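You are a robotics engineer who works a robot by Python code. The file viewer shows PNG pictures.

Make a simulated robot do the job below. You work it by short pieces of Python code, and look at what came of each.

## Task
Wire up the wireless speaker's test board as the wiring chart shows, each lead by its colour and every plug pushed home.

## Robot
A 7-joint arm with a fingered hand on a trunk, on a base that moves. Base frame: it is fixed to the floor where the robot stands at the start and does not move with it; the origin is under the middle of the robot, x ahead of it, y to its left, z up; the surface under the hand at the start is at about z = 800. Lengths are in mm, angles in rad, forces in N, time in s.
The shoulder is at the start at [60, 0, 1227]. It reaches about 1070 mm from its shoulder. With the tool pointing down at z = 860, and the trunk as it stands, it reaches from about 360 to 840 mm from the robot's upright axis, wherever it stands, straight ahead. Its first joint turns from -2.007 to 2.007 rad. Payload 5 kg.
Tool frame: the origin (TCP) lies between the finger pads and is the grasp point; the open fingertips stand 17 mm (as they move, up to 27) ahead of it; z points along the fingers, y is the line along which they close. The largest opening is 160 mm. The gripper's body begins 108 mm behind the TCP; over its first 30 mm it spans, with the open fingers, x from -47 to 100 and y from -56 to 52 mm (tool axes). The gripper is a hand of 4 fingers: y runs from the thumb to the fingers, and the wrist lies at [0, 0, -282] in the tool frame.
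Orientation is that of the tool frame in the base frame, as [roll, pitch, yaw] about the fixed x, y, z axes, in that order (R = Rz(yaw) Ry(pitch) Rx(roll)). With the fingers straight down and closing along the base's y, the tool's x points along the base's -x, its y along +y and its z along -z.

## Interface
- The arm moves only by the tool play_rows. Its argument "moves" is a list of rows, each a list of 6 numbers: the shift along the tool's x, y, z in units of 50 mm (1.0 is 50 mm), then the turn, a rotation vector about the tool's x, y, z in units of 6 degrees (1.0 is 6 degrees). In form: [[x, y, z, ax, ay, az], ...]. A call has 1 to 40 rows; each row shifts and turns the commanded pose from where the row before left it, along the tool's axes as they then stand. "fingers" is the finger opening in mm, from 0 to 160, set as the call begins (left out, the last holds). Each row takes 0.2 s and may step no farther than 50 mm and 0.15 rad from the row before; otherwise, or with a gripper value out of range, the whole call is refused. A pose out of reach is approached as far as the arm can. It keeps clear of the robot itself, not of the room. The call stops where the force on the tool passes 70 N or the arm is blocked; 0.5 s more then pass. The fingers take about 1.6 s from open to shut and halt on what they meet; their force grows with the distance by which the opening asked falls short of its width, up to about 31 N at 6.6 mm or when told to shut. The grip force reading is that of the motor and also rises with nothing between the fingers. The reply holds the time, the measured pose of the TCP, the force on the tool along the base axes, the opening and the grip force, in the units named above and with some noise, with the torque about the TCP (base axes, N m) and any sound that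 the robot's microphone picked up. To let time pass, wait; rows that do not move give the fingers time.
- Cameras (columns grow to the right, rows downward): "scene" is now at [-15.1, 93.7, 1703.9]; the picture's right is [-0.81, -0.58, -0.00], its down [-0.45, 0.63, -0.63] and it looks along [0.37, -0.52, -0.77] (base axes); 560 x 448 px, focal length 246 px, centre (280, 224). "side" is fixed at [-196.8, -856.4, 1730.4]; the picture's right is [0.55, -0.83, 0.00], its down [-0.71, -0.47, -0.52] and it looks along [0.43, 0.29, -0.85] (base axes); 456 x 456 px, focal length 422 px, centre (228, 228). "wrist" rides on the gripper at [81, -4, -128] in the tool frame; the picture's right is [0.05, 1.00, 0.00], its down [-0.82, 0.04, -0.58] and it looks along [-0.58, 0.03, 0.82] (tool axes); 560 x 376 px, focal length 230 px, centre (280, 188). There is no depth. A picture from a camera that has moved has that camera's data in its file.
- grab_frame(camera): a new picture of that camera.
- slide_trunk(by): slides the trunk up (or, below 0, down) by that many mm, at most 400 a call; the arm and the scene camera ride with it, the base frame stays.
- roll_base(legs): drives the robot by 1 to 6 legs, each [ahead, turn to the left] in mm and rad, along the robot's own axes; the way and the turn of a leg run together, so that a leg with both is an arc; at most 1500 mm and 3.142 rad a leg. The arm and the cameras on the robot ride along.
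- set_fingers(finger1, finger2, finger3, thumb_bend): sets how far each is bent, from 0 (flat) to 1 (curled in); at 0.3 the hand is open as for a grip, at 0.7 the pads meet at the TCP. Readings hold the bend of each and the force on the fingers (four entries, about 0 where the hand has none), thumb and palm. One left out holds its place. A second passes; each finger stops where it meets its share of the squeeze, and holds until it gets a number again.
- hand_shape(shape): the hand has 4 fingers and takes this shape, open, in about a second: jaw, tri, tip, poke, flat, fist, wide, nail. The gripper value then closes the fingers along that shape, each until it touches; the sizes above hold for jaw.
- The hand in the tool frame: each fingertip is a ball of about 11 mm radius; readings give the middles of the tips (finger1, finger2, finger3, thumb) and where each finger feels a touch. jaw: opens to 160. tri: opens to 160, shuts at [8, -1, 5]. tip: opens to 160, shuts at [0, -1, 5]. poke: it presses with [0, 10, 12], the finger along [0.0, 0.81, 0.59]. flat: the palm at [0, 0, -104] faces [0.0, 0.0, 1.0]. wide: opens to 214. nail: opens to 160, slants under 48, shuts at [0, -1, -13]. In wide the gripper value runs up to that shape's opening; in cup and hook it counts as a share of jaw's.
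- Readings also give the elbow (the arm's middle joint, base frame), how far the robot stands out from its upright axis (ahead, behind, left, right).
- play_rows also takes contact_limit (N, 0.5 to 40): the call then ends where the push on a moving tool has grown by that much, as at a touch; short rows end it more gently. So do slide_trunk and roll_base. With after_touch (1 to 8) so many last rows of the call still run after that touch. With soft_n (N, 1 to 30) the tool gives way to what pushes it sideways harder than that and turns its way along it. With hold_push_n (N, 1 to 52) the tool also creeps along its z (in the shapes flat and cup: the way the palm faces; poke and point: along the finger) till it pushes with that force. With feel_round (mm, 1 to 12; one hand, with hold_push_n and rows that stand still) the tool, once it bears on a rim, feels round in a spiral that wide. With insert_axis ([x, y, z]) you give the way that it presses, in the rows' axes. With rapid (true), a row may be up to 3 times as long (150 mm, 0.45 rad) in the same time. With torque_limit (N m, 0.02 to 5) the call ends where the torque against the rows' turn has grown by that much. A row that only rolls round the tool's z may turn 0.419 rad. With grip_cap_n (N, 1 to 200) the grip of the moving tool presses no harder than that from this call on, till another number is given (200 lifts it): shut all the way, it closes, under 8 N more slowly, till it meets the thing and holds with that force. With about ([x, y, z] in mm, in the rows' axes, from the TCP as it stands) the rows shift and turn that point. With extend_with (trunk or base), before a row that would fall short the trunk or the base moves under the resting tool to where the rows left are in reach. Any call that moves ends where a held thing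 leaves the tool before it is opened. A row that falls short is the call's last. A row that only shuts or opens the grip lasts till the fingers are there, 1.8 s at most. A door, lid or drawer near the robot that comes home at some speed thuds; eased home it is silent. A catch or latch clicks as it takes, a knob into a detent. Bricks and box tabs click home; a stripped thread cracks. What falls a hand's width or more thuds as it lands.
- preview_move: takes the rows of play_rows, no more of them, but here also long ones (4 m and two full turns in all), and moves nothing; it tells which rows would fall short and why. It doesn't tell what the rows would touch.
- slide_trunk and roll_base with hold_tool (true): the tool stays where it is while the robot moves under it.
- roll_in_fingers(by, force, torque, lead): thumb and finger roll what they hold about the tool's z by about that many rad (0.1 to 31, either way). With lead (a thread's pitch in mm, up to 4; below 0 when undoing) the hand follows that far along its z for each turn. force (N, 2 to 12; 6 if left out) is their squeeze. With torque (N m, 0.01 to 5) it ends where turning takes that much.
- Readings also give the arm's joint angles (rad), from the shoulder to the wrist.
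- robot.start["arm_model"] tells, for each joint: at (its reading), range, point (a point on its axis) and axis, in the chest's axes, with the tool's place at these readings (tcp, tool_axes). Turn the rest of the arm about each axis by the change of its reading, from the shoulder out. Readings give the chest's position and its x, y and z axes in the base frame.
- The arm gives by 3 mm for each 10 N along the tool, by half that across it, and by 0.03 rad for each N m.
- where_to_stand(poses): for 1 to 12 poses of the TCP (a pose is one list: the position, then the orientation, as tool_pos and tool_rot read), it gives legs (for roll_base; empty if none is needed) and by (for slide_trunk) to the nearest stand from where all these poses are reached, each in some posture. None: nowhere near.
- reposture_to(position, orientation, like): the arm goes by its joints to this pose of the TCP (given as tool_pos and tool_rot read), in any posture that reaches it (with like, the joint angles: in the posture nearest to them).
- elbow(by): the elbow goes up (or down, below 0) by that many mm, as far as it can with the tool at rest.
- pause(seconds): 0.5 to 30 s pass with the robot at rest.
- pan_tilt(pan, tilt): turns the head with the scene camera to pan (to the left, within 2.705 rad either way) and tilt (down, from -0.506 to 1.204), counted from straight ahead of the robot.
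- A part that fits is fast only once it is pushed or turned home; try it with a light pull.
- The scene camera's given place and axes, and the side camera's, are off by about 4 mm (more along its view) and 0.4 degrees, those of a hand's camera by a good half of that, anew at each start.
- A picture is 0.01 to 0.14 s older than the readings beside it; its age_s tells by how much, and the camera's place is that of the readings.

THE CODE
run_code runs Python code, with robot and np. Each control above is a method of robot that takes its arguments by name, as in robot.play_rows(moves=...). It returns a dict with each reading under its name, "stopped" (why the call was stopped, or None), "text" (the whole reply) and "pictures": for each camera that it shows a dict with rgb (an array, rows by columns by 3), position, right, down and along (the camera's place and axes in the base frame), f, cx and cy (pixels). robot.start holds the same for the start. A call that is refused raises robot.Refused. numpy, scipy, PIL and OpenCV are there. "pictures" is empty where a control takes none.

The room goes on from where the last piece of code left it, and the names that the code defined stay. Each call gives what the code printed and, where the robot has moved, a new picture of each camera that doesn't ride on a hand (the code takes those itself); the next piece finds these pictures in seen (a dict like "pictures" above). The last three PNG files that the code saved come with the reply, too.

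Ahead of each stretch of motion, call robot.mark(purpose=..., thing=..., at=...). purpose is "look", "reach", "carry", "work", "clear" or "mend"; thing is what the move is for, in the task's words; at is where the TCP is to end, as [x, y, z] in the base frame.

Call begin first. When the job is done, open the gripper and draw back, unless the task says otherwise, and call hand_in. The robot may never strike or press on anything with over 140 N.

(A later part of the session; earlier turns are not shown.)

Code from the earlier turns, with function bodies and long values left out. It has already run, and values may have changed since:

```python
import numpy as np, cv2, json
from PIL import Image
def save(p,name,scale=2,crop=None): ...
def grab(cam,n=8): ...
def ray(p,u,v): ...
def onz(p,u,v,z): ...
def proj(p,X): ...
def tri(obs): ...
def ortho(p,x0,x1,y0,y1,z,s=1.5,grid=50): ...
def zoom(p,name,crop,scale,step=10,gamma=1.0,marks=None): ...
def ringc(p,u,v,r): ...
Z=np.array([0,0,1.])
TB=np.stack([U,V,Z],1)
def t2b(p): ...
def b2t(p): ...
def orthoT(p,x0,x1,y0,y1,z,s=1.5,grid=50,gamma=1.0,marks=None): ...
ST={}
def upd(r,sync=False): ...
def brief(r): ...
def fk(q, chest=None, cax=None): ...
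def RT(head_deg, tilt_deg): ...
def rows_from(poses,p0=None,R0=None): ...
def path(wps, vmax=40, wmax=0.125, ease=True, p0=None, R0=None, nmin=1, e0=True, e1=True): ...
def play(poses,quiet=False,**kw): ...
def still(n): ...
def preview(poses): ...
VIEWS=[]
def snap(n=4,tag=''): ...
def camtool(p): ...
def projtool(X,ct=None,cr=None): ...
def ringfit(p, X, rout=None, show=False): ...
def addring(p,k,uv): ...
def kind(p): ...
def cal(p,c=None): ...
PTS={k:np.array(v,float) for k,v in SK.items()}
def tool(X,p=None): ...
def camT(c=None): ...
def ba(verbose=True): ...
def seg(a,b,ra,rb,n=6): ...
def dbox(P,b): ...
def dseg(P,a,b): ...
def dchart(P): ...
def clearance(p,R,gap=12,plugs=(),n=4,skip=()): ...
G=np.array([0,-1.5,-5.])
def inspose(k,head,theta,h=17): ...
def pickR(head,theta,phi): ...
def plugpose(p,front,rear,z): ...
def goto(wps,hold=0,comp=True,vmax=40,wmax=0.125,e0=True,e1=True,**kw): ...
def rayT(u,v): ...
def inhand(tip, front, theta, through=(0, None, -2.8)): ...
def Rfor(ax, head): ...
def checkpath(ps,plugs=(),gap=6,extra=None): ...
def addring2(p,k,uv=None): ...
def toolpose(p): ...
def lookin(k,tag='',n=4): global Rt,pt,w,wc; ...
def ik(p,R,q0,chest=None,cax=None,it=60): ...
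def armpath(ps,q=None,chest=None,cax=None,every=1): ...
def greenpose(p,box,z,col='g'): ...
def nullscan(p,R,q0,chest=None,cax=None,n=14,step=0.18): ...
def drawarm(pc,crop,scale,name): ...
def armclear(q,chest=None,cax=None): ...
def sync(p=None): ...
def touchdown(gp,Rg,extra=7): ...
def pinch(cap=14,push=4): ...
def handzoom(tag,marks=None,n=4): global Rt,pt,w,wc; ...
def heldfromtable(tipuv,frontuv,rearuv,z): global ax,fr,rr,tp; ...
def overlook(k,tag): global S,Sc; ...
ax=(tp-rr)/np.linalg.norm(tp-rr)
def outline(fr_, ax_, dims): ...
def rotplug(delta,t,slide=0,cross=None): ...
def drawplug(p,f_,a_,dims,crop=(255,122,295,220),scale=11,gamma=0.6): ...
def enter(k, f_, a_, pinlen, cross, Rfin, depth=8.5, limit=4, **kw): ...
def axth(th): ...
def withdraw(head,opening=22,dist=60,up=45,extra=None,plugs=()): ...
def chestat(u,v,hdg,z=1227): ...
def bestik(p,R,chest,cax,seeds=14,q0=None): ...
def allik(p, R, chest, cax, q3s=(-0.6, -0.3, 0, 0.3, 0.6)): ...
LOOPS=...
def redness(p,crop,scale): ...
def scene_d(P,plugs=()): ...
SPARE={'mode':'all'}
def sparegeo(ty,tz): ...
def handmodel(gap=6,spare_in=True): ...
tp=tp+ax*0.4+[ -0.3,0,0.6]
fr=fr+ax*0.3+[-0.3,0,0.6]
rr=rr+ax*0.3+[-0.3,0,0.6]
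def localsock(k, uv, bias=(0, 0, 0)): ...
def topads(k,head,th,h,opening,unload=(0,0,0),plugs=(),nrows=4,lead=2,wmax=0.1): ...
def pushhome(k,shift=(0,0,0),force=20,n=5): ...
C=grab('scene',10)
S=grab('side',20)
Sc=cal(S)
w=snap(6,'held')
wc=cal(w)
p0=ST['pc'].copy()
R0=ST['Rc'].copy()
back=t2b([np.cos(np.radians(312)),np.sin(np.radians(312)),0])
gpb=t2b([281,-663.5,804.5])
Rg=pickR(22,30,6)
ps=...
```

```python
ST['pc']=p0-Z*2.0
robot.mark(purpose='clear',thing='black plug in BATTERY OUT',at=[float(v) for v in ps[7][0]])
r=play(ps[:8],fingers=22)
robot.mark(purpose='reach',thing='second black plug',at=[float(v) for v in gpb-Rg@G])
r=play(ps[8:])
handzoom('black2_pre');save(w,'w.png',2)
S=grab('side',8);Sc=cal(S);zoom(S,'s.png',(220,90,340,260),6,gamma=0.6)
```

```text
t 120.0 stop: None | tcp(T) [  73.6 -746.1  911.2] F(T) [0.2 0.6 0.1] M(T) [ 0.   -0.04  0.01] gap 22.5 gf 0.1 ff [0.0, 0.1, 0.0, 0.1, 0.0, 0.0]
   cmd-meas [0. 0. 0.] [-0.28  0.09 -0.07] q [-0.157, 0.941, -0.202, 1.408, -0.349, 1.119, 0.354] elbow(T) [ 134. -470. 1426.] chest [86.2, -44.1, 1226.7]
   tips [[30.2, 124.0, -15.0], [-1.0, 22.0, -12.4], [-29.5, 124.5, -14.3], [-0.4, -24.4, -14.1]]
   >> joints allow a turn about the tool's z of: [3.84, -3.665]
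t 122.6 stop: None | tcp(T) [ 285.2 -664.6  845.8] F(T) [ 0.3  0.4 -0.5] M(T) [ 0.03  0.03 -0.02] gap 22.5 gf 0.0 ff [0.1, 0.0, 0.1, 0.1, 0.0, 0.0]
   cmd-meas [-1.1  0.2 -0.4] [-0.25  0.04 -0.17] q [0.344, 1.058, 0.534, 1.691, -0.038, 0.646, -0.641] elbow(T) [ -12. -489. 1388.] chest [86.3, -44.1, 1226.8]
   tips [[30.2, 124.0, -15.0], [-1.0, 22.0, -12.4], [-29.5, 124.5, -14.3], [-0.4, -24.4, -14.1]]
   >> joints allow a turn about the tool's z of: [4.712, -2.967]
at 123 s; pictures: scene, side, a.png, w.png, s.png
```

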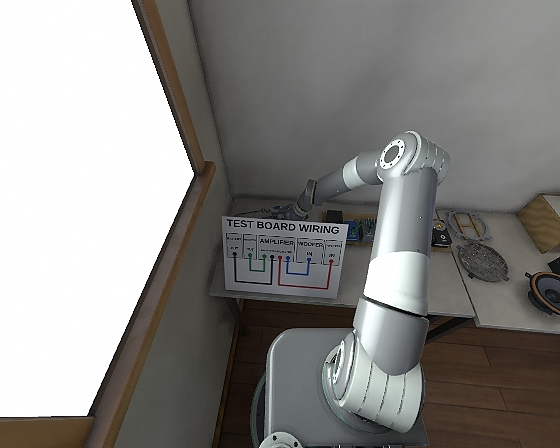

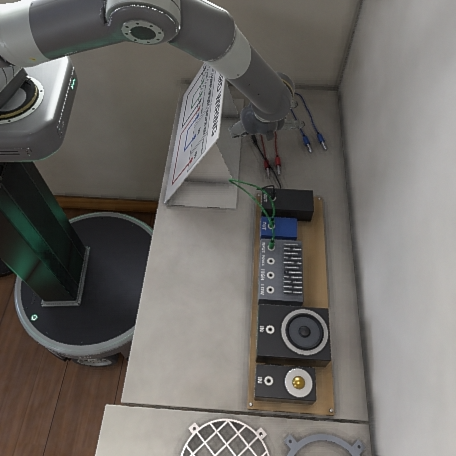

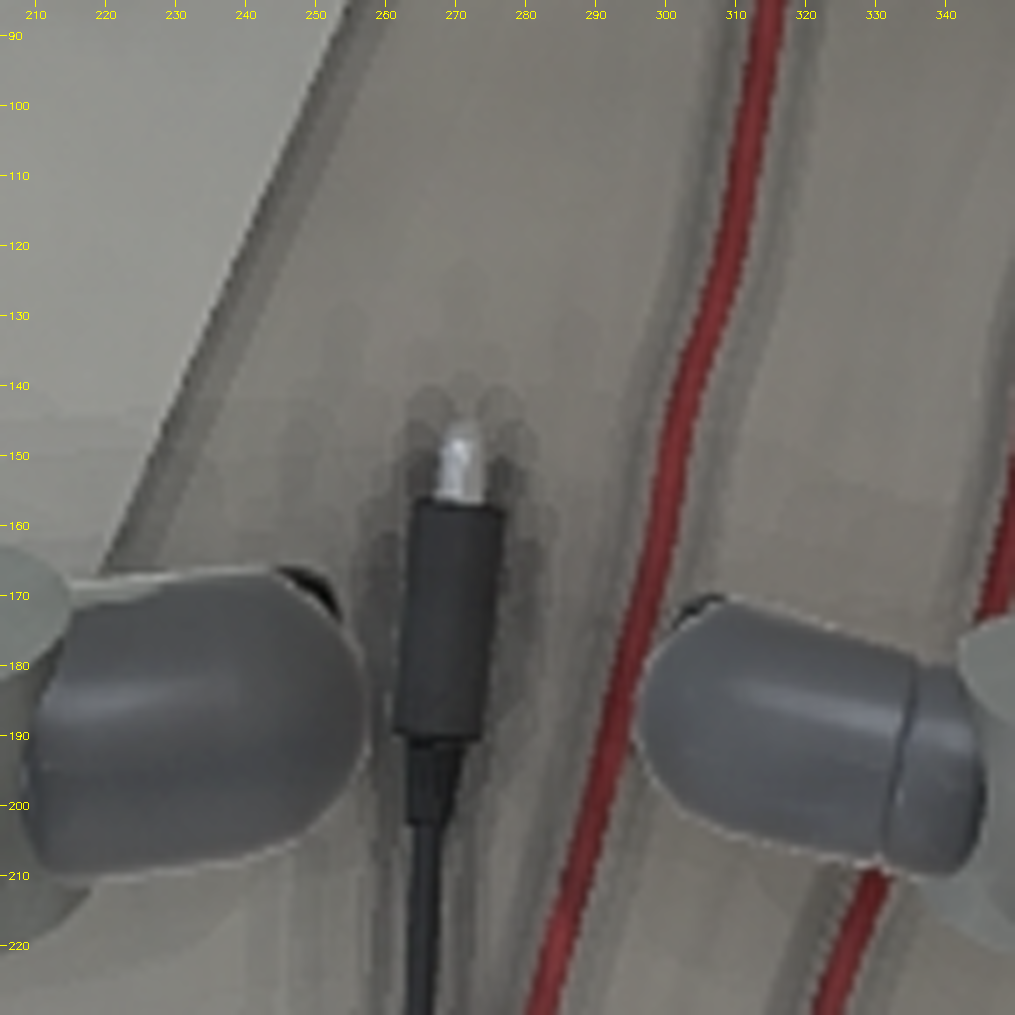

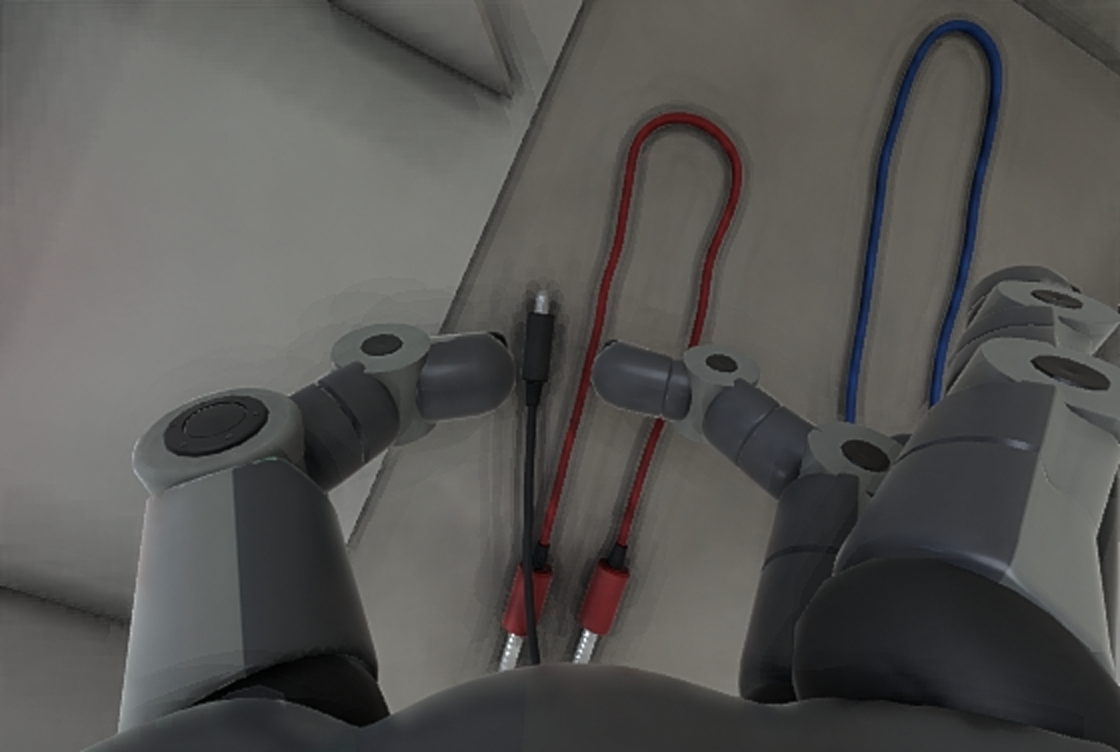

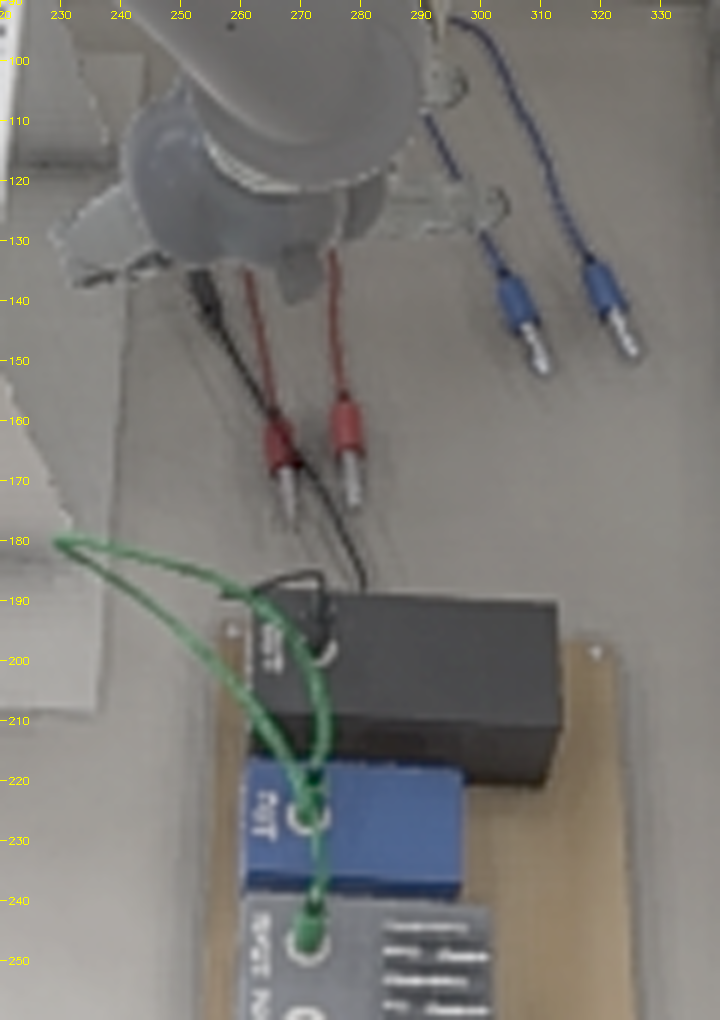

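```python
for z in (805,807,809):
    a,d,L,hd=plugpose(wc,(270.3,156.7),(267.3,190.5),z);print(z,b2t(a).round(1),L.round(1),hd.round(1),'rear',b2t(a-d*L).round(1))
print('width',np.linalg.norm(onz(wc,263.5,160,805)-onz(wc,276.6,160,805)),np.linalg.norm(onz(wc,261.2,188,805)-onz(wc,273.6,188,805)))
print('red cord',[b2t(onz(wc,*uv,802)).round(1).tolist() for uv in [(299.5,160),(295,180),(290,197)]],np.linalg.norm(onz(wc,297.2,160,802)-onz(wc,302,160,802)))
for nm,uv in [('r1 front',(258,316)),('r1 rear',(267,285)),('r2 front',(297.5,316)),('r2 rear',(306,285))]: print(nm,b2t(onz(wc,*uv,807)).round(1))
# triangulate with the side picture
print(b2t(tri([(wc,(267.3,190.5)),(Sc,(255.2,142.5))])[0]) if False else '')
zoom(S,'s.png',(240,125,290,185),16,gamma=0.6,marks=proj(Sc,np.array([a,a-d*L])))
```

```text
805 [ 297. -657.  805.] 27.5 19.1 rear [ 271. -666.  805.]
807 [ 296.9 -656.9  807. ] 27.2 19.1 rear [ 271.2 -665.8  807. ]
809 [ 296.7 -656.8  809. ] 26.9 19.1 rear [ 271.3 -665.6  809. ]
width 10.616553792875003 10.131235427219478
red cord [[305.0, -680.6, 802.0], [288.3, -684.1, 802.0], [273.5, -686.2, 802.0]] 4.089917727897187
r1 front [ 170.6 -702.2  807. ]
r1 rear [ 198.3 -698.2  807. ]
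r2 front [ 181.9 -734.5  807. ]
r2 rear [ 210.  -729.7  807. ]

at 123 s; pictures: s.png
```

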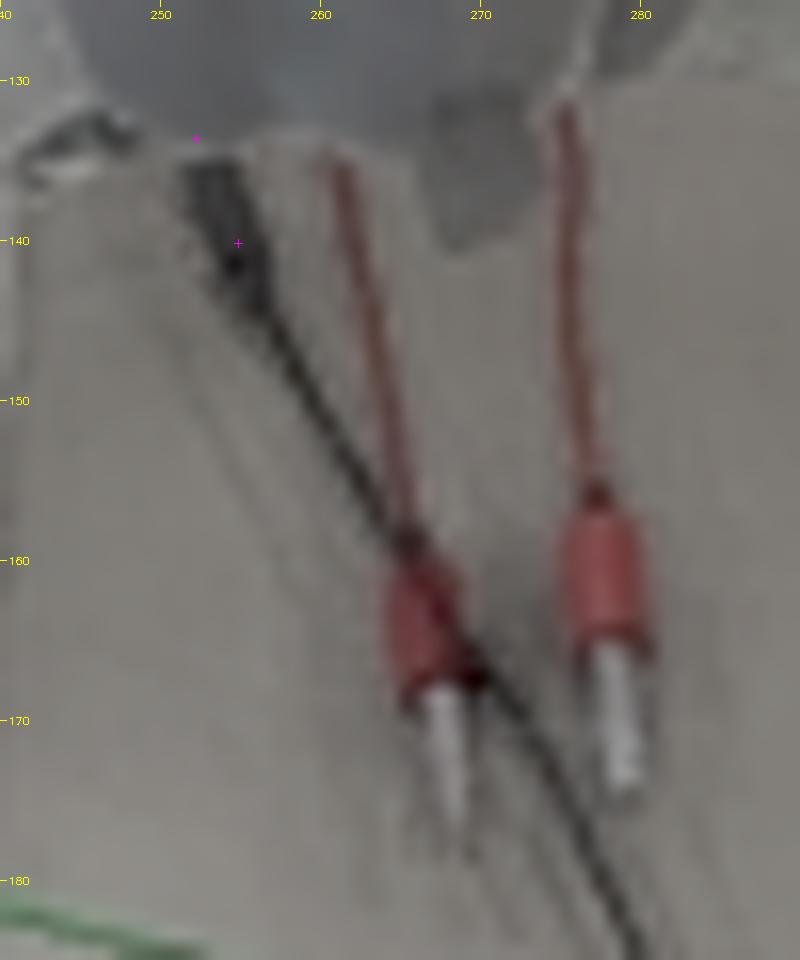

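```python
a,d,L,hd=plugpose(wc,(270.3,156.7),(267.3,190.5),805)
gp=a-d*17.0;Rg=pickR(21,30,6);sync(w)
robot.mark(purpose='reach',thing='second black plug',at=[float(v) for v in gp-Rg@G])
r=touchdown(gp,Rg)
handzoom('black2_down')
```

```text
t 125.4 stop: stopped in row 9: the force on the tool changed by as much as was asked; the commanded pose now lies on the row's line, as far along as the tool got | tcp(T) [ 284.9 -661.7  804.2] F(T) [-0.1  0.5  1.8] M(T) [0.05 0.02 0.02] gap 22.5 gf 0.1 ff [0.0, 0.1, 0.1, 0.0, 1.8, 0.0]
   cmd-meas [0. 0. 0.] [ 0.09  0.14 -0.05] q [0.339, 1.141, 0.52, 1.665, -0.028, 0.576, -0.639] elbow(T) [ -13. -499. 1357.] chest [86.0, -44.0, 1226.7]
   tips [[30.2, 124.0, -15.0], [-1.0, 22.0, -12.4], [-29.5, 124.5, -14.3], [-0.4, -24.4, -14.1]]
   >> touch: [-, -, -, [-8.5, -25.0, -1.0]]
   >> joints allow a turn about the tool's z of: [4.538, -2.967]
   >> stopped in row 9: the force on the tool changed by as much as was asked; the commanded pose now lies on the row's line, as far along as the tool got
grip point [ 281.8 -660.7  808.3]
at 125 s; pictures: scene, side, a.png
```

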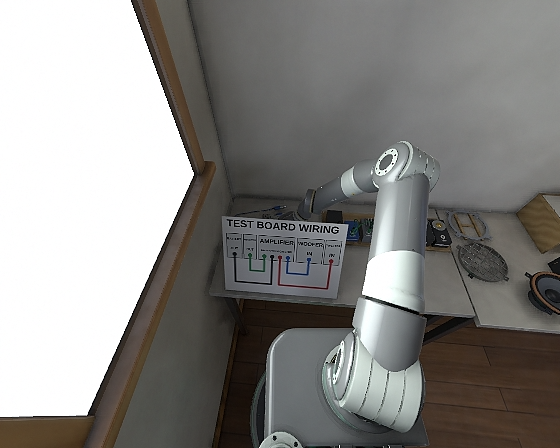

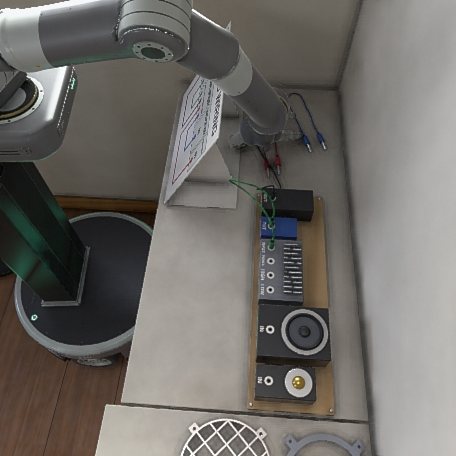

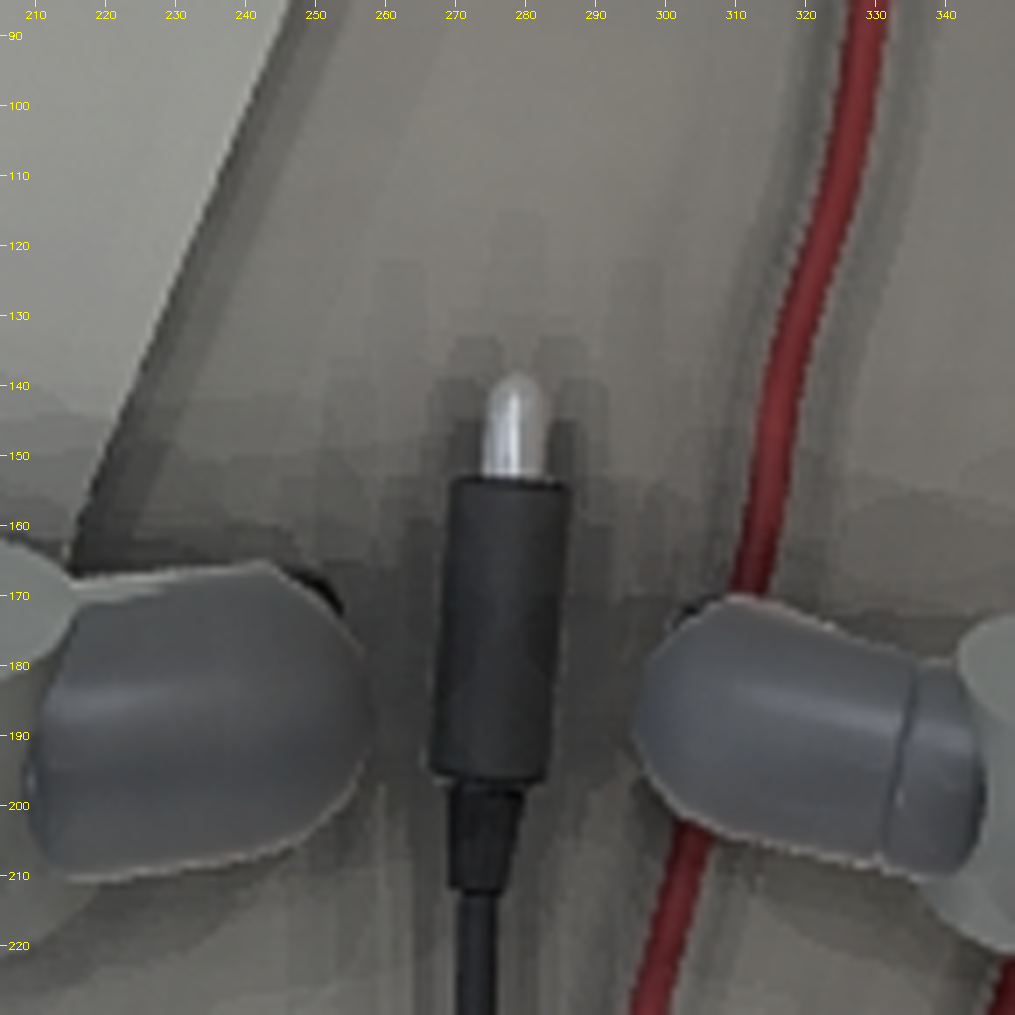

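```python
r=pinch(9,4)
handzoom('black2_pinch')
```

```text
t 127.8 stop: None | tcp(T) [ 282.3 -663.9  804.9] F(T) [-0.6 -1.9  4.4] M(T) [-0.38 -0.04 -0.01] gap 3.5 gf 9.0 ff [0.1, 7.0, 3.3, 0.0, 7.2, 0.0]
   cmd-meas [0. 0. 0.] [0.93 0.21 0.06] q [0.346, 1.141, 0.525, 1.676, -0.023, 0.552, -0.642] elbow(T) [ -14. -500. 1359.] chest [86.0, -44.0, 1226.7]
   tips [[29.9, 97.1, 3.9], [-0.1, 11.0, -12.2], [-29.8, 115.8, -5.9], [-0.6, -15.2, -13.7]]
   >> mean force: [0.56, -1.0, 3.97]
   >> touch: [-, [0.2, 4.1, -2.5], [-35.2, 114.0, 1.1], [0.3, -8.5, -3.2]]
   >> joints allow a turn about the tool's z of: [4.538, -2.967]
at 128 s; pictures: scene, side, a.png
```

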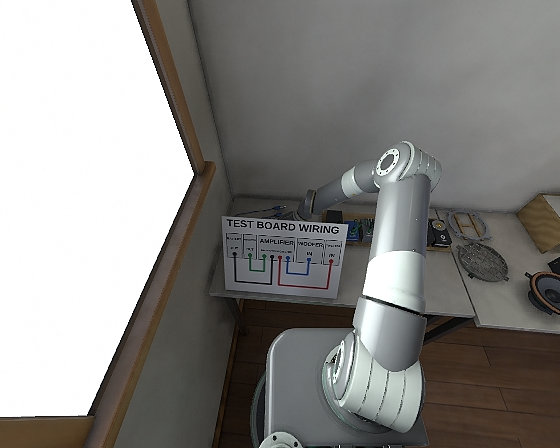

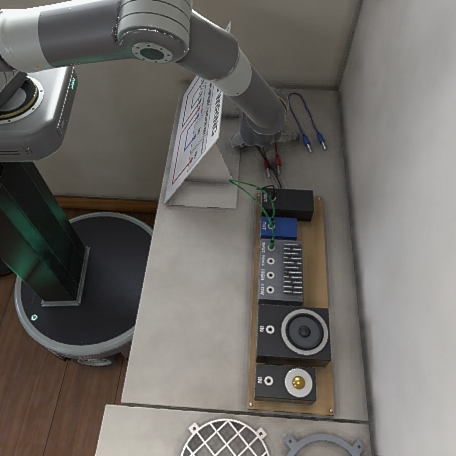

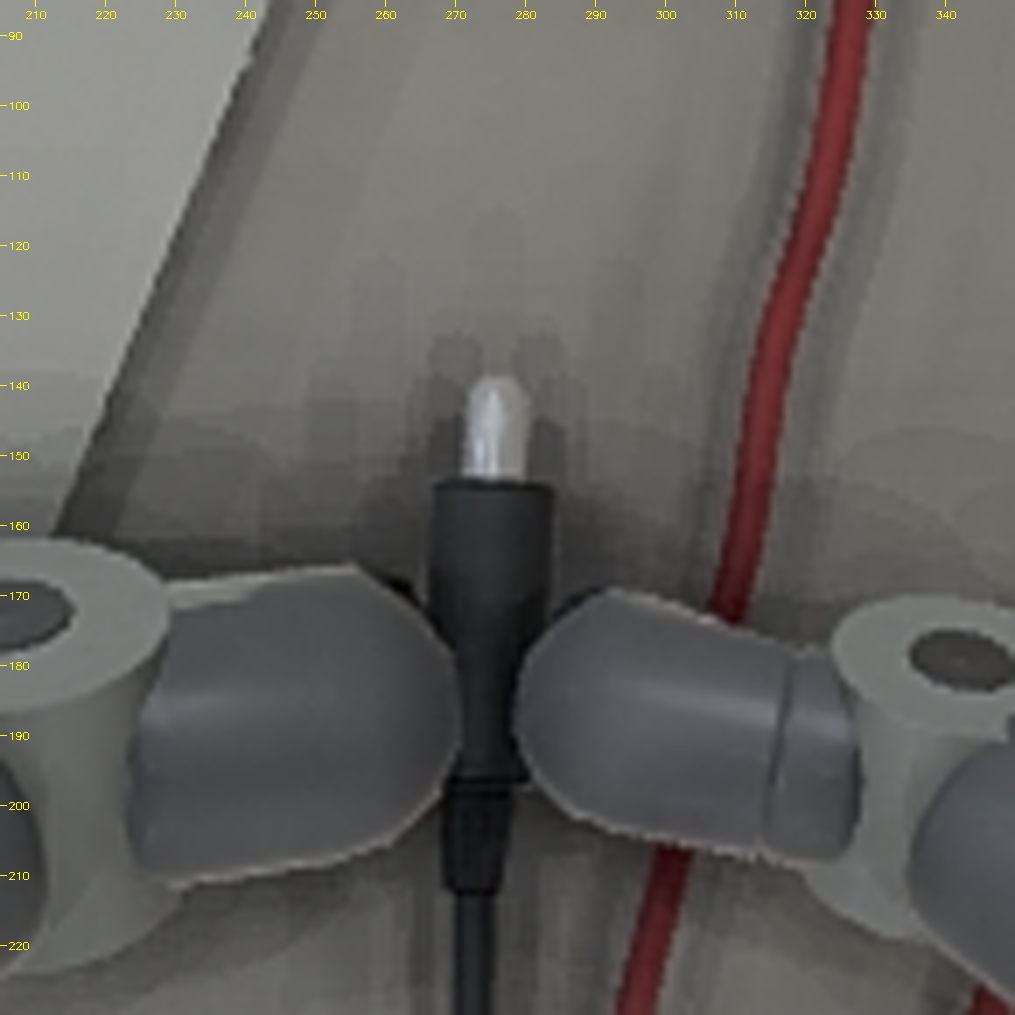

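```python
heldfromtable((276.2,138.3),(275.5,153.8),(272.8,196.5),805.0)
LOOPS['black']=[(31,-715,890),(31,-712,915),(28,-690,925),(35,-670,900),(55,-675,860)]
SPARE['mode']='light'
for lean in (110,120,130,140,150,165):
    Ri=Rfor(ax,lean);pi_=t2b(PTS['pow'])-Ri@tp-Z*5
    print(lean,clearance(pi_,Ri,4,['bat','rec','inp'],5))
chest=ST['r']['chest position'];print([k for k in ST['r'].keys()])
Ri=Rfor(ax,130);pi_=t2b(PTS['pow'])-Ri@tp+Z*13
for q3,f in allik(pi_,Ri,None,None):
    print(q3,{k:v.round(2).tolist() for k,v in f.items()},[armclear(v)[0][0] for v in f.values()])
```

```text
tip [21.6 -2.2 12.3] front [13.2 -2.2  7.5] rear [-10.6  -2.9  -6.3] pin 9.7 body 27.5 ax [0.866 0.019 0.5  ] theta 30.0
110 [(10.0, 'tips', 'p_inp'), (11.0, 'hubs', 'p_inp'), (11.0, 'spare', 'loop_green'), (12.0, 'f2', 'p_inp'), (12.0, 'spare', 'p_rec')]
120 [(14.0, 'hubs', 'm_inp'), (14.0, 'tips', 'p_inp'), (15.0, 'tips', 'm_inp'), (16.0, 'hubs', 'p_inp'), (18.0, 'f2', 'p_inp')]
130 [(14.0, 'hubs', 'fins'), (14.0, 'hubs', 'm_inp'), (15.0, 'tips', 'm_inp'), (16.0, 'thumb', 'fins'), (18.0, 'tips', 'fins')]
140 [(9.0, 'hubs', 'fins'), (12.0, 'thumb', 'fins'), (14.0, 'hubs', 'm_inp'), (14.0, 'tips', 'fins'), (15.0, 'tips', 'm_inp')]
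150 [(5.0, 'hubs', 'fins'), (10.0, 'thumb', 'fins'), (11.0, 'tips', 'fins'), (14.0, 'hubs', 'm_inp'), (15.0, 'tips', 'm_inp')]
165 [(-15.0, 'cam', 'm_woo'), (3.0, 'hubs', 'fins'), (9.0, 'thumb', 'fins'), (9.0, 'tips', 'fins'), (14.0, 'hubs', 'm_inp')]
['stopped', 'text', 'time', 'tool_pos', 'tool_rot', 'wrist_force', 'mean force', 'moment', 'finger_gap', 'gripper_force', 'shape', 'bend', 'finger forces', 'fingertips', 'touch', 'joint angles', 'elbow', "joints allow a turn about the tool's z of", 'trunk travel left (down, up)', 'robot x, y, heading', 'stands out', 'chest position', 'chest axes', 'head pan, tilt', 'pictures']
-0.6 {np.float64(-1.0): [0.35, 1.18, -0.6, 1.75, -0.72, -1.79, -0.58], np.float64(1.0): [0.35, 1.18, -0.6, 1.75, 1.31, 1.79, 1.45]} [(135, 'm_woo'), (135, 'm_woo')]
-0.3 {np.float64(1.0): [0.59, 1.07, -0.3, 1.75, 1.24, 1.49, 1.53], np.float64(-1.0): [0.59, 1.07, -0.3, 1.75, -1.04, -1.49, -0.75]} [(135, 'm_woo'), (135, 'm_woo')]
0 {np.float64(-1.0): [0.84, 1.04, 0.0, 1.75, -1.31, -1.22, -0.85], np.float64(1.0): [0.83, 1.04, 0.0, 1.75, 1.16, 1.22, 1.62]} [(135, 'm_woo'), (135, 'm_woo')]
0.3 {np.float64(-1.0): [1.08, 1.07, 0.3, 1.75, -1.6, -0.97, -0.88], np.float64(1.0): [1.08, 1.07, 0.3, 1.75, 1.02, 0.97, 1.75]} [(135, 'm_woo'), (135, 'm_woo')]
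0.6 {np.float64(1.0): [1.32, 1.18, 0.6, 1.75, 0.78, 0.72, 1.97], np.float64(-1.0): [1.32, 1.18, 0.6, 1.75, -1.99, -0.72, -0.8]} [(135, 'm_woo'), (135, 'm_woo')]
at 128 s; pictures: none, as the robot has not moved
```

```python
sync(w);p0=ST['pc'].copy();R0=ST['Rc'].copy()
Ri=Rfor(ax,126);pi_=t2b(PTS['pow'])-Ri@tp+Z*13;print(b2t(pi_))
lift=[(p0+Z*4,R0),(p0+Z*11,R0),(p0+Z*22,R0)]
wA=[(t2b([262,-690,880]),RT(365,22)),(t2b([180,-750,970]),RT(320,5)),(t2b([60,-785,1020]),RT(260,-5)),(t2b([-70,-790,1020]),RT(200,-18)),(t2b([-160,-760,990]),RT(150,-40)),(pi_+Z*45+t2b([-12,-5,0]),RT(130,-55)),(pi_,Ri)]
wB=[(t2b([262,-690,880]),RT(25,22)),(t2b([180,-770,970]),RT(45,10)),(t2b([60,-820,1020]),RT(70,-5)),(t2b([-70,-820,1020]),RT(95,-18)),(t2b([-160,-770,990]),RT(120,-40)),(pi_+Z*45+t2b([-12,-5,0]),RT(126,-55)),(pi_,Ri)]
for wp in (wA,wB):
    ps=lift+path(wp,p0=lift[-1][0],R0=R0,e0=False,wmax=0.14);print(len(ps))
    checkpath(ps,['bat','rec','inp'],4,extra=np.array([tp,fr,rr]));armpath(ps,every=3)
    if len(ps)<=40: preview(ps)
    else: preview(ps[1::2])
```

```text
[-140.58482805 -714.84803752  891.59815902]
39
clear: [(-2.0, 'spare', 'table'), (5.0, 'spare', 'table'), (16.0, 'spare', 'table'), (34.0, 'spare', 'table'), (52.0, 'spare', 'table'), (61.0, 'body', 'chart'), (66.0, 'body', 'chart'), (73.0, 'body', 'chart'), (73.0, 'spare', 'wallB'), (65.0, 'spare', 'wallB'), (61.0, 'spare', 'wallB'), (61.0, 'spare', 'wallB'), (62.0, 'spare', 'wallB'), (66.0, 'spare', 'wallB'), (56.0, 'cam', 'wallB'), (45.0, 'cam', 'wallB'), (36.0, 'cam', 'wallB'), (30.0, 'cam', 'wallB'), (25.0, 'cam', 'wallB'), (22.0, 'cam', 'wallB'), (22.0, 'cam', 'wallB'), (24.0, 'cam', 'wallB'), (27.0, 'cam', 'wallB'), (25.0, 'spare', 'loop_green'), (26.0, 'spare', 'loop_green'), (27.0, 'spare', 'loop_green'),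 (28.0, 'spare', 'loop_green'), (29.0, 'spare', 'loop_green'), (29.0, 'spare', 'loop_green'), (29.0, 'spare', 'loop_green'), (28.0, 'spare', 'loop_green'), (25.0, 'spare', 'loop_green'), (19.0, 'spare', 'loop_green'), (10.0, 'spare', 'loop_green'), (-1.0, 'spare', 'loop_green'), (-5.0, 'spare', 'loop_green'), (17.0, 'spare', 'loop_green'), (23.0, 'tips', 'p_inp'), (10, 'held', 'm_inp')]
arm: [(37, 'chart', np.float64(0.0)), (51, 'chart', np.float64(0.0)), (88, 'chart', np.float64(0.0)), (132, 'chart', np.float64(0.0)), (115, 'wallB', np.float64(0.0)), (82, 'wallB', np.float64(0.0)), (54, 'wallB', np.float64(0.0)), (37, 'wallB', np.float64(0.0)), (34, 'wallB', np.float64(0.0)), (54, 'wallB', np.float64(0.0)), (112, 'wallB', np.float64(0.0)), (196, 'wallB', np.float64(0.0)), (173, 'm_woo', np.float64(0.0))] 
 q end [ 0.51  1.08 -0.38  1.8   1.35  1.53  1.5 ] elbow [-100. -461. 1378.] wrist [-284. -517. 1033.]
every row is in reach
fingertips at the last pose, as now bent (base frame): [[257.0, -598.0, 861.0], [224.0, -676.0, 896.0], [285.0, -589.0, 917.0], [211.0, -700.0, 898.0]]
24
clear: [(-2.0, 'spare', 'table'), (5.0, 'spare', 'table'), (16.0, 'spare', 'table'), (44.0, 'spare', 'table'), (71.0, 'spare', 'table'), (85.0, 'spare', 'wallB'), (65.0, 'spare', 'wallB'), (48.0, 'spare', 'wallB'), (37.0, 'spare', 'wallB'), (27.0, 'spare', 'wallB'), (22.0, 'spare', 'wallB'), (27.0, 'spare', 'wallB'), (39.0, 'spare', 'wallB'), (52.0, 'spare', 'wallB'), (65.0, 'spare', 'wallB'), (76.0, 'box', 'wallB'), (70.0, 'spare', 'loop_green'), (39.0, 'spare', 'loop_green'), (9.0, 'spare', 'loop_green'), (-10.0, 'spare', 'loop_green'), (-2.0, 'spare', 'loop_green'), (14.0, 'spare', 'loop_green'), (23.0, 'tips', 'p_inp'), (10, 'held', 'm_inp')]
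arm: [(37, 'chart', np.float64(0.0)), (77, 'chart', np.float64(0.0)), (72, 'wallB', np.float64(0.0)), (50, 'wallB', np.float64(0.0)), (84, 'wallB', np.float64(0.0)), (133, 'wallB', np.float64(0.0)), (190, 'loop_green', np.float64(0.0)), (176, 'm_woo', np.float64(0.0))] 
 q end [ 1.71  1.64  1.16  1.8  -0.74  0.45 -3.  ] elbow [-327. -156. 1186.] wrist [-284. -517. 1033.]
every row is in reach
fingertips at the last pose, as now bent (base frame): [[257.0, -598.0, 861.0], [224.0, -676.0, 896.0], [285.0, -589.0, 917.0], [211.0, -700.0, 898.0]]
at 128 s; pictures: scene, side
```

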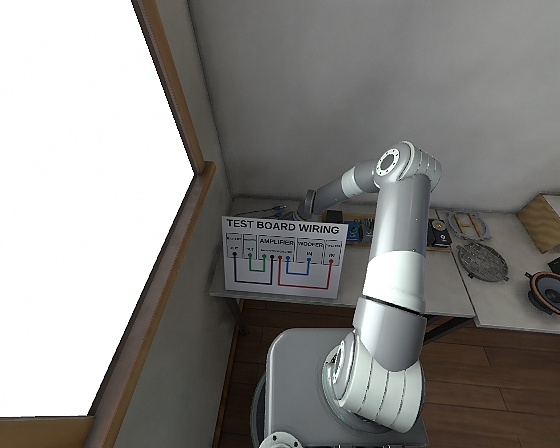

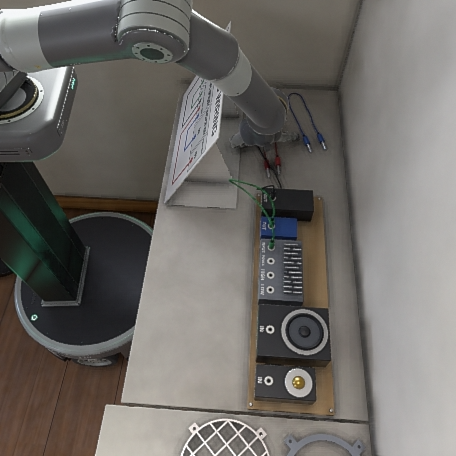

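```python
wA=[(t2b([262,-690,885]),RT(365,22)),(t2b([185,-745,995]),RT(322,6)),(t2b([65,-775,1075]),RT(262,-4)),(t2b([-75,-780,1065]),RT(205,-16)),(t2b([-180,-760,995]),RT(160,-36)),(t2b([-185,-722,925]),RT(132,-55)),(pi_,Ri)]
ps=lift+path(wA,p0=lift[-1][0],R0=R0,e0=False,wmax=0.14);print(len(ps))
checkpath(ps,['bat','rec','inp'],4,extra=np.array([tp,fr,rr]));armpath(ps,every=3)
preview(ps[1::2])
print(np.round([np.linalg.norm(b2t(p+R@rr)-[31,-715,890]) for p,R in ps]))
robot.mark(purpose='carry',thing='second black plug to POWER',at=[float(v) for v in pi_])
r=play(ps[:7]);PS=ps
handzoom('black2_lift',marks=projtool(np.array([tp,fr,rr]),*camT()))
```

```text
39
clear: [(-2.0, 'spare', 'table'), (5.0, 'spare', 'table'), (16.0, 'spare', 'table'), (36.0, 'spare', 'table'), (55.0, 'spare', 'table'), (60.0, 'body', 'chart'), (65.0, 'body', 'chart'), (69.0, 'thumb', 'chart'), (73.0, 'thumb', 'chart'), (67.0, 'spare', 'wallB'), (64.0, 'spare', 'wallB'), (65.0, 'spare', 'wallB'), (67.0, 'spare', 'wallB'), (72.0, 'spare', 'wallB'), (63.0, 'cam', 'wallB'), (54.0, 'cam', 'wallB'), (46.0, 'cam', 'wallB'), (40.0, 'cam', 'wallB'), (36.0, 'cam', 'wallB'), (33.0, 'cam', 'wallB'), (33.0, 'cam', 'wallB'), (35.0, 'cam', 'wallB'), (38.0, 'cam', 'wallB'), (44.0, 'cam', 'wallB'), (52.0, 'cam', 'wallB'), (57.0, 'body', 'wallB'), (58.0, 'thumb', 'wallB'), (60.0, 'thumb', 'wallB'), (66.0, 'spare', 'loop_green'), (62.0, 'spare', 'loop_green'), (56.0, 'spare', 'loop_green'), (48.0, 'spare', 'loop_green'), (37.0, 'spare', 'loop_green'), (27.0, 'spare', 'loop_green'), (20.0, 'spare', 'loop_green'), (20.0, 'spare', 'loop_green'), (30.0, 'spare', 'loop_green'), (17, 'held', 'm_inp'), (10, 'held', 'm_inp')]
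arm: [(37, 'chart', np.float64(0.0)), (52, 'chart', np.float64(0.0)), (92, 'chart', np.float64(0.0)), (141, 'wallB', np.float64(0.0)), (122, 'wallB', np.float64(0.0)), (92, 'wallB', np.float64(0.0)), (67, 'wallB', np.float64(0.0)), (50, 'wallB', np.float64(0.0)), (46, 'wallB', np.float64(0.0)), (65, 'wallB', np.float64(0.0)), (123, 'wallB', np.float64(0.0)), (207, 'wallB', np.float64(0.0)), (155, 'm_woo', np.float64(0.0))] 
 q end [ 0.52  1.07 -0.36  1.8   1.34  1.52  1.5 ] elbow [-104. -459. 1379.] wrist [-284. -517. 1033.]
every row is in reach
fingertips at the last pose, as now bent (base frame): [[244.0, -605.0, 869.0], [214.0, -683.0, 904.0], [274.0, -596.0, 925.0], [202.0, -708.0, 905.0]]
[256. 254. 251. 237. 225. 214. 205. 197. 191. 187. 185. 184. 186. 189.
 194. 198. 201. 203. 202. 200. 199. 200. 202. 205. 210. 217. 223. 229.
 235. 240. 244. 244. 240. 236. 231. 226. 212. 187. 174.]
t 129.7 stop: None | tcp(T) [ 246.9 -706.9  915.7] F(T) [ 0.  -0.6 -1. ] M(T) [0.03 0.02 0.03] gap 2.5 gf 3.6 ff [0.1, 7.6, 0.0, 0.0, 7.7, 0.0]
   cmd-meas [-2.5  0.4  2.8] [-1.07 -0.28  0.08] q [0.066, 0.813, 0.22, 1.67, 0.017, 0.754, -0.073] elbow(T) [  73. -445. 1467.] chest [86.3, -44.4, 1226.7]
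   tips [[30.0, 94.3, 4.4], [1.1, 10.9, -10.7], [-30.0, 96.6, 4.2], [-0.3, -16.2, -13.8]]
   >> touch: [-, [-1.8, 3.9, -2.3], -, [0.1, -8.2, -2.1]]
   >> joints allow a turn about the tool's z of: [4.014, -3.665]
at 130 s; pictures: scene, side, a.png
```

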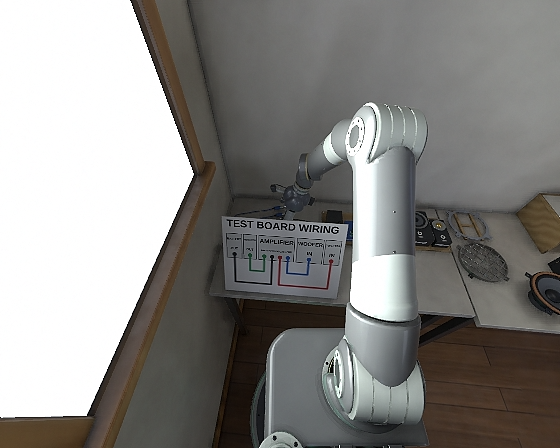

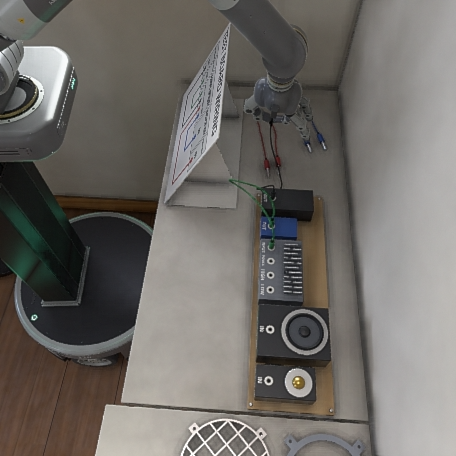

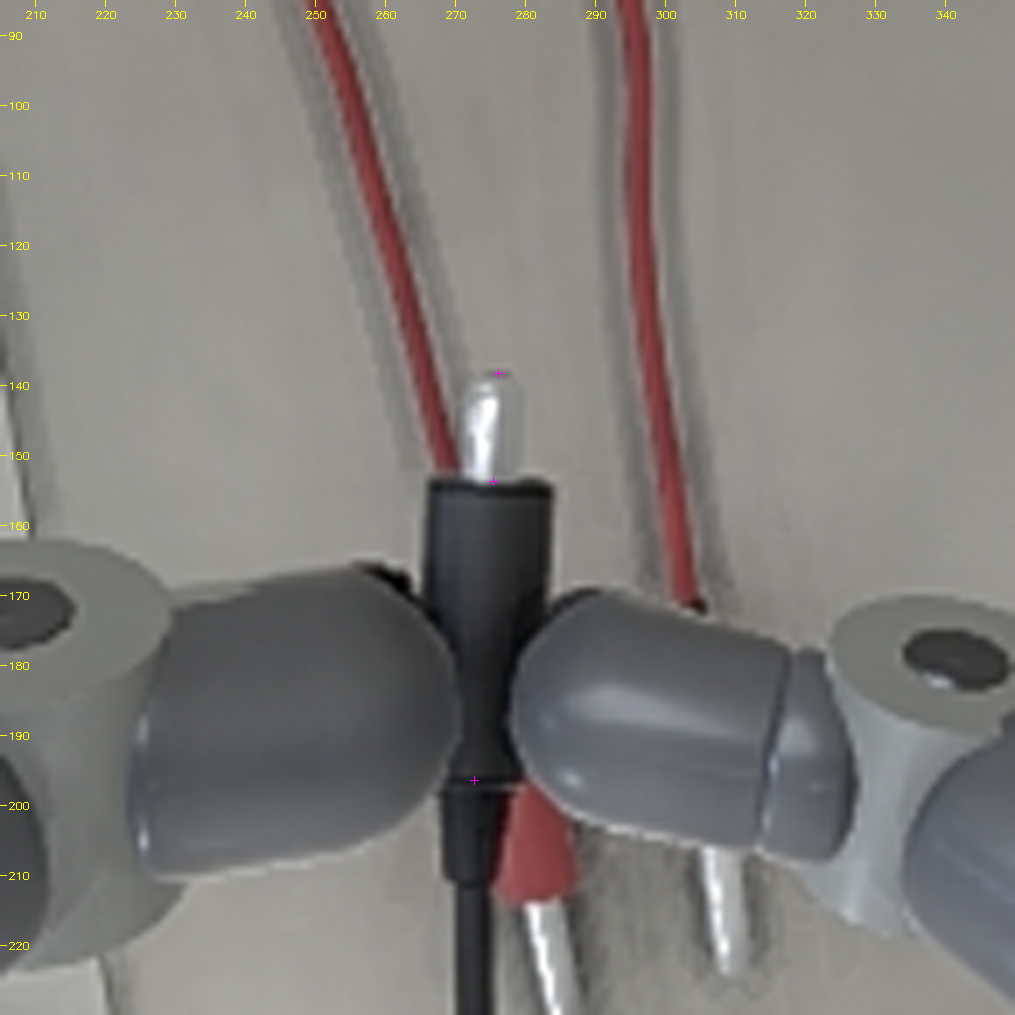

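```python
r=play(PS[7:32])
handzoom('black2_mid',marks=projtool(np.array([tp,fr,rr]),*camT()));save(w,'w.png',2)
S=grab('side',6);Sc=cal(S);zoom(S,'s.png',(200,130,360,310),5,gamma=0.6)
```

```text
t 135.3 stop: None | tcp(T) [-175.5 -762.9  997.2] F(T) [ 0.  -0.4 -0.4] M(T) [-0.04  0.03  0.  ] gap 2.5 gf 4.3 ff [0.0, 5.2, 0.1, 0.0, 5.3, 0.0]
   cmd-meas [-3.4  1.4  2.1] [-0.67 -0.15 -0.38] q [0.375, 1.056, -0.574, 1.166, 0.515, 1.752, 1.866] elbow(T) [ -62. -472. 1390.] chest [86.2, -44.1, 1226.8]
   tips [[30.0, 94.3, 4.4], [1.1, 10.9, -10.7], [-29.5, 93.9, 4.8], [-0.3, -16.2, -13.8]]
   >> touch: [-, [-1.3, 3.9, -2.0], -, [0.2, -8.1, -1.3]]
   >> joints allow a turn about the tool's z of: [1.745, -5.76]
at 136 s; pictures: scene, side, a.png, w.png, s.png
```

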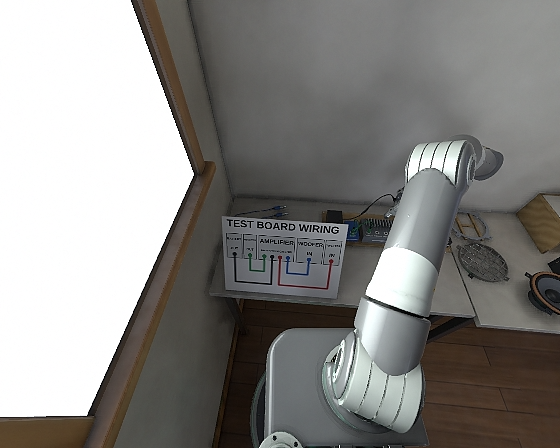

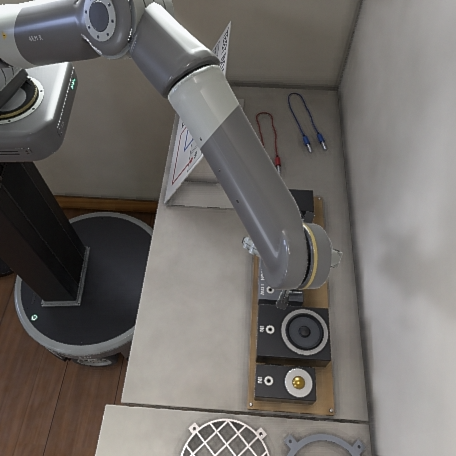

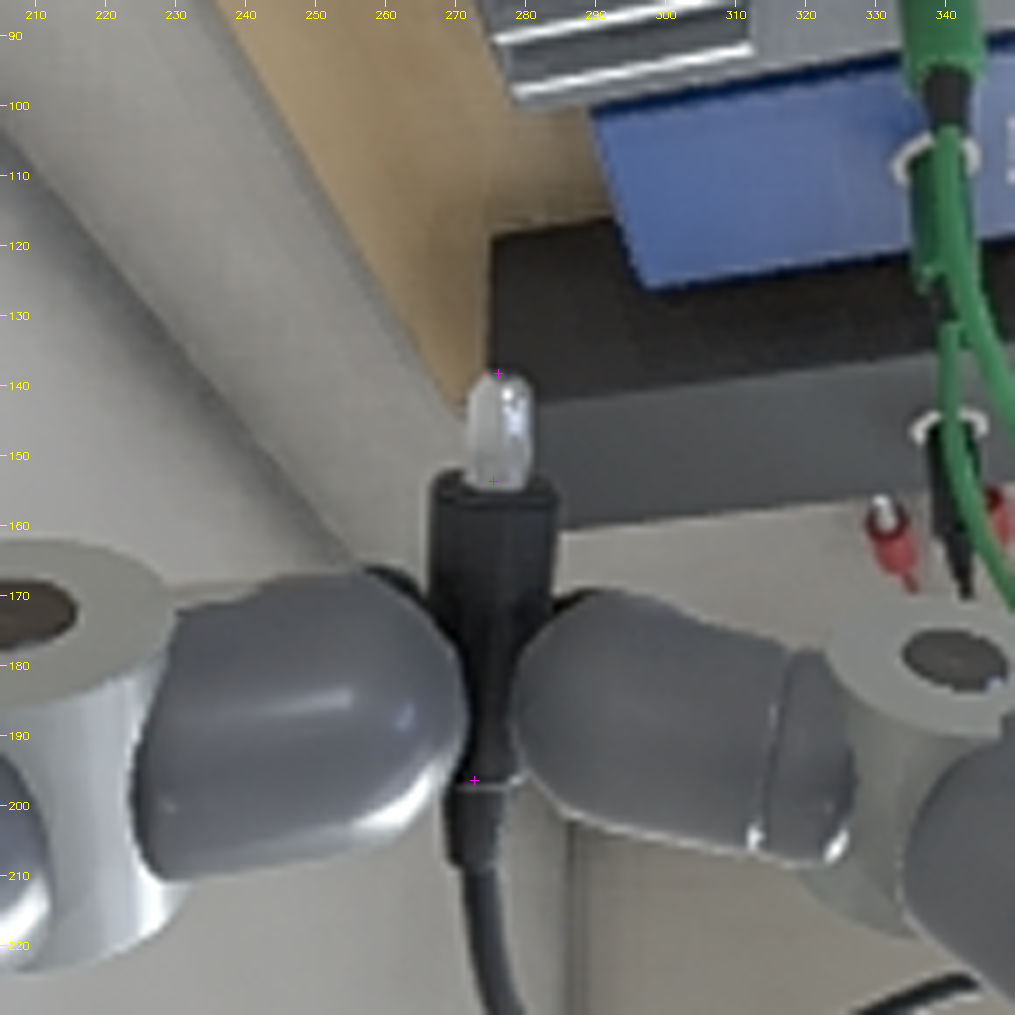

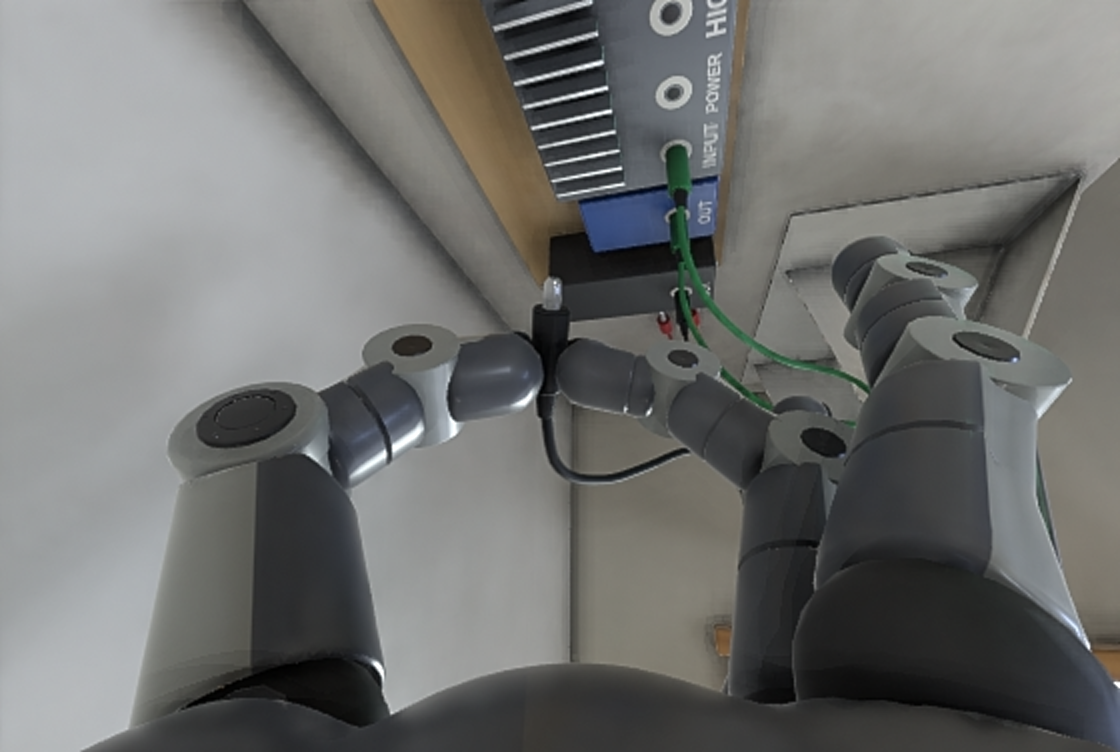

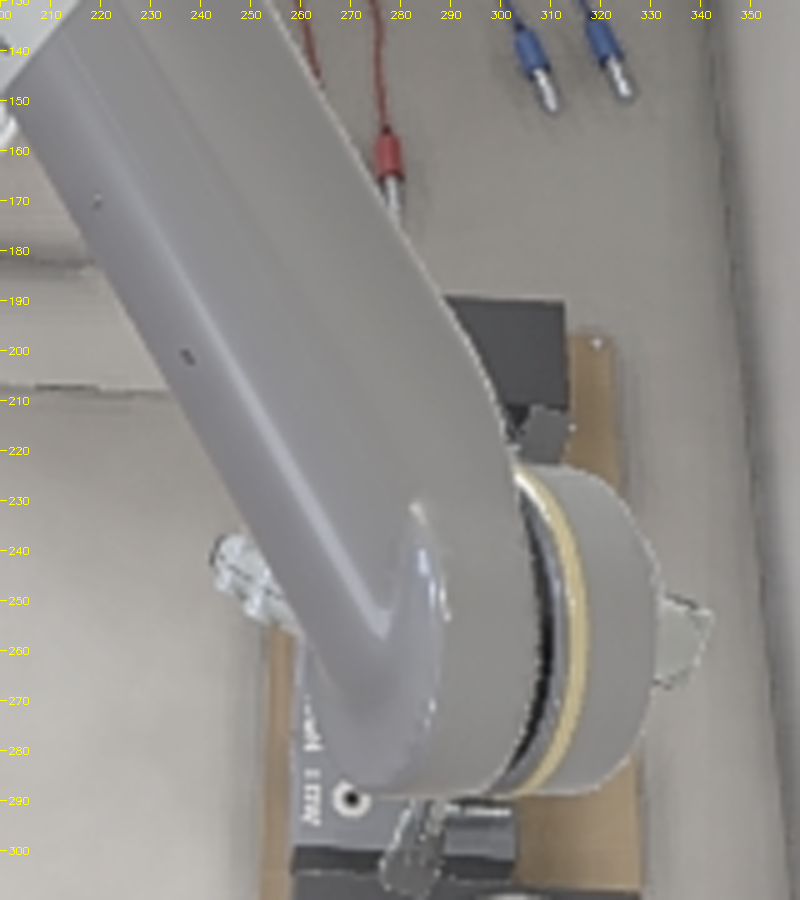

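```python
w=snap(12,'black2_mid');wc=cal(w);pt,Rt=toolpose(w)
wprev=[v for v in VIEWS if v.get('tag')=='black2_lift'][0]
def cylpts(f_,a_,s,r,n=24):
    e1=np.cross(a_,[0,1,0]);e1/=np.linalg.norm(e1);e2=np.cross(a_,e1);t=np.linspace(0,2*np.pi,n)
    return f_+a_*s+r*(np.outer(np.cos(t),e1)+np.outer(np.sin(t),e2))
def drawplug(p,f_,a_,crop,scale,spec,gamma=0.55):
    im=zoom(p,None,crop,scale,gamma=gamma)
    for s,r in spec:
        uv=projtool(cylpts(f_,a_,s,r,40),*camT());q=((uv-crop[:2])*scale-0.5).round().astype(np.int32)
        cv2.polylines(im,[q],False,(255,0,255),1)
    return im
spec=[(0,5.5),(-27.5,5.5),(9.7,0.3),(7,2.75),(0,2.75),(-37,2.3)]
crop=(255,130,295,220)
ims=[drawplug(wprev,fr,ax,crop,10,spec),zoom(w,None,crop,10,gamma=0.55)]
for dl in (15,22):
    f_,a_=rotplug(dl,0);print(dl,f_.round(1),np.degrees(np.arctan2(a_[2],a_[0])))
    ims.append(drawplug(w,f_,a_,crop,10,spec))
Image.fromarray(np.concatenate(ims,1)).save('a.png')
```

```text
15 [14.7 -2.2  3.8] 15.011121213883218
22 [15.  -2.2  2. ] 8.011121213883222
at 136 s; pictures: a.png
```

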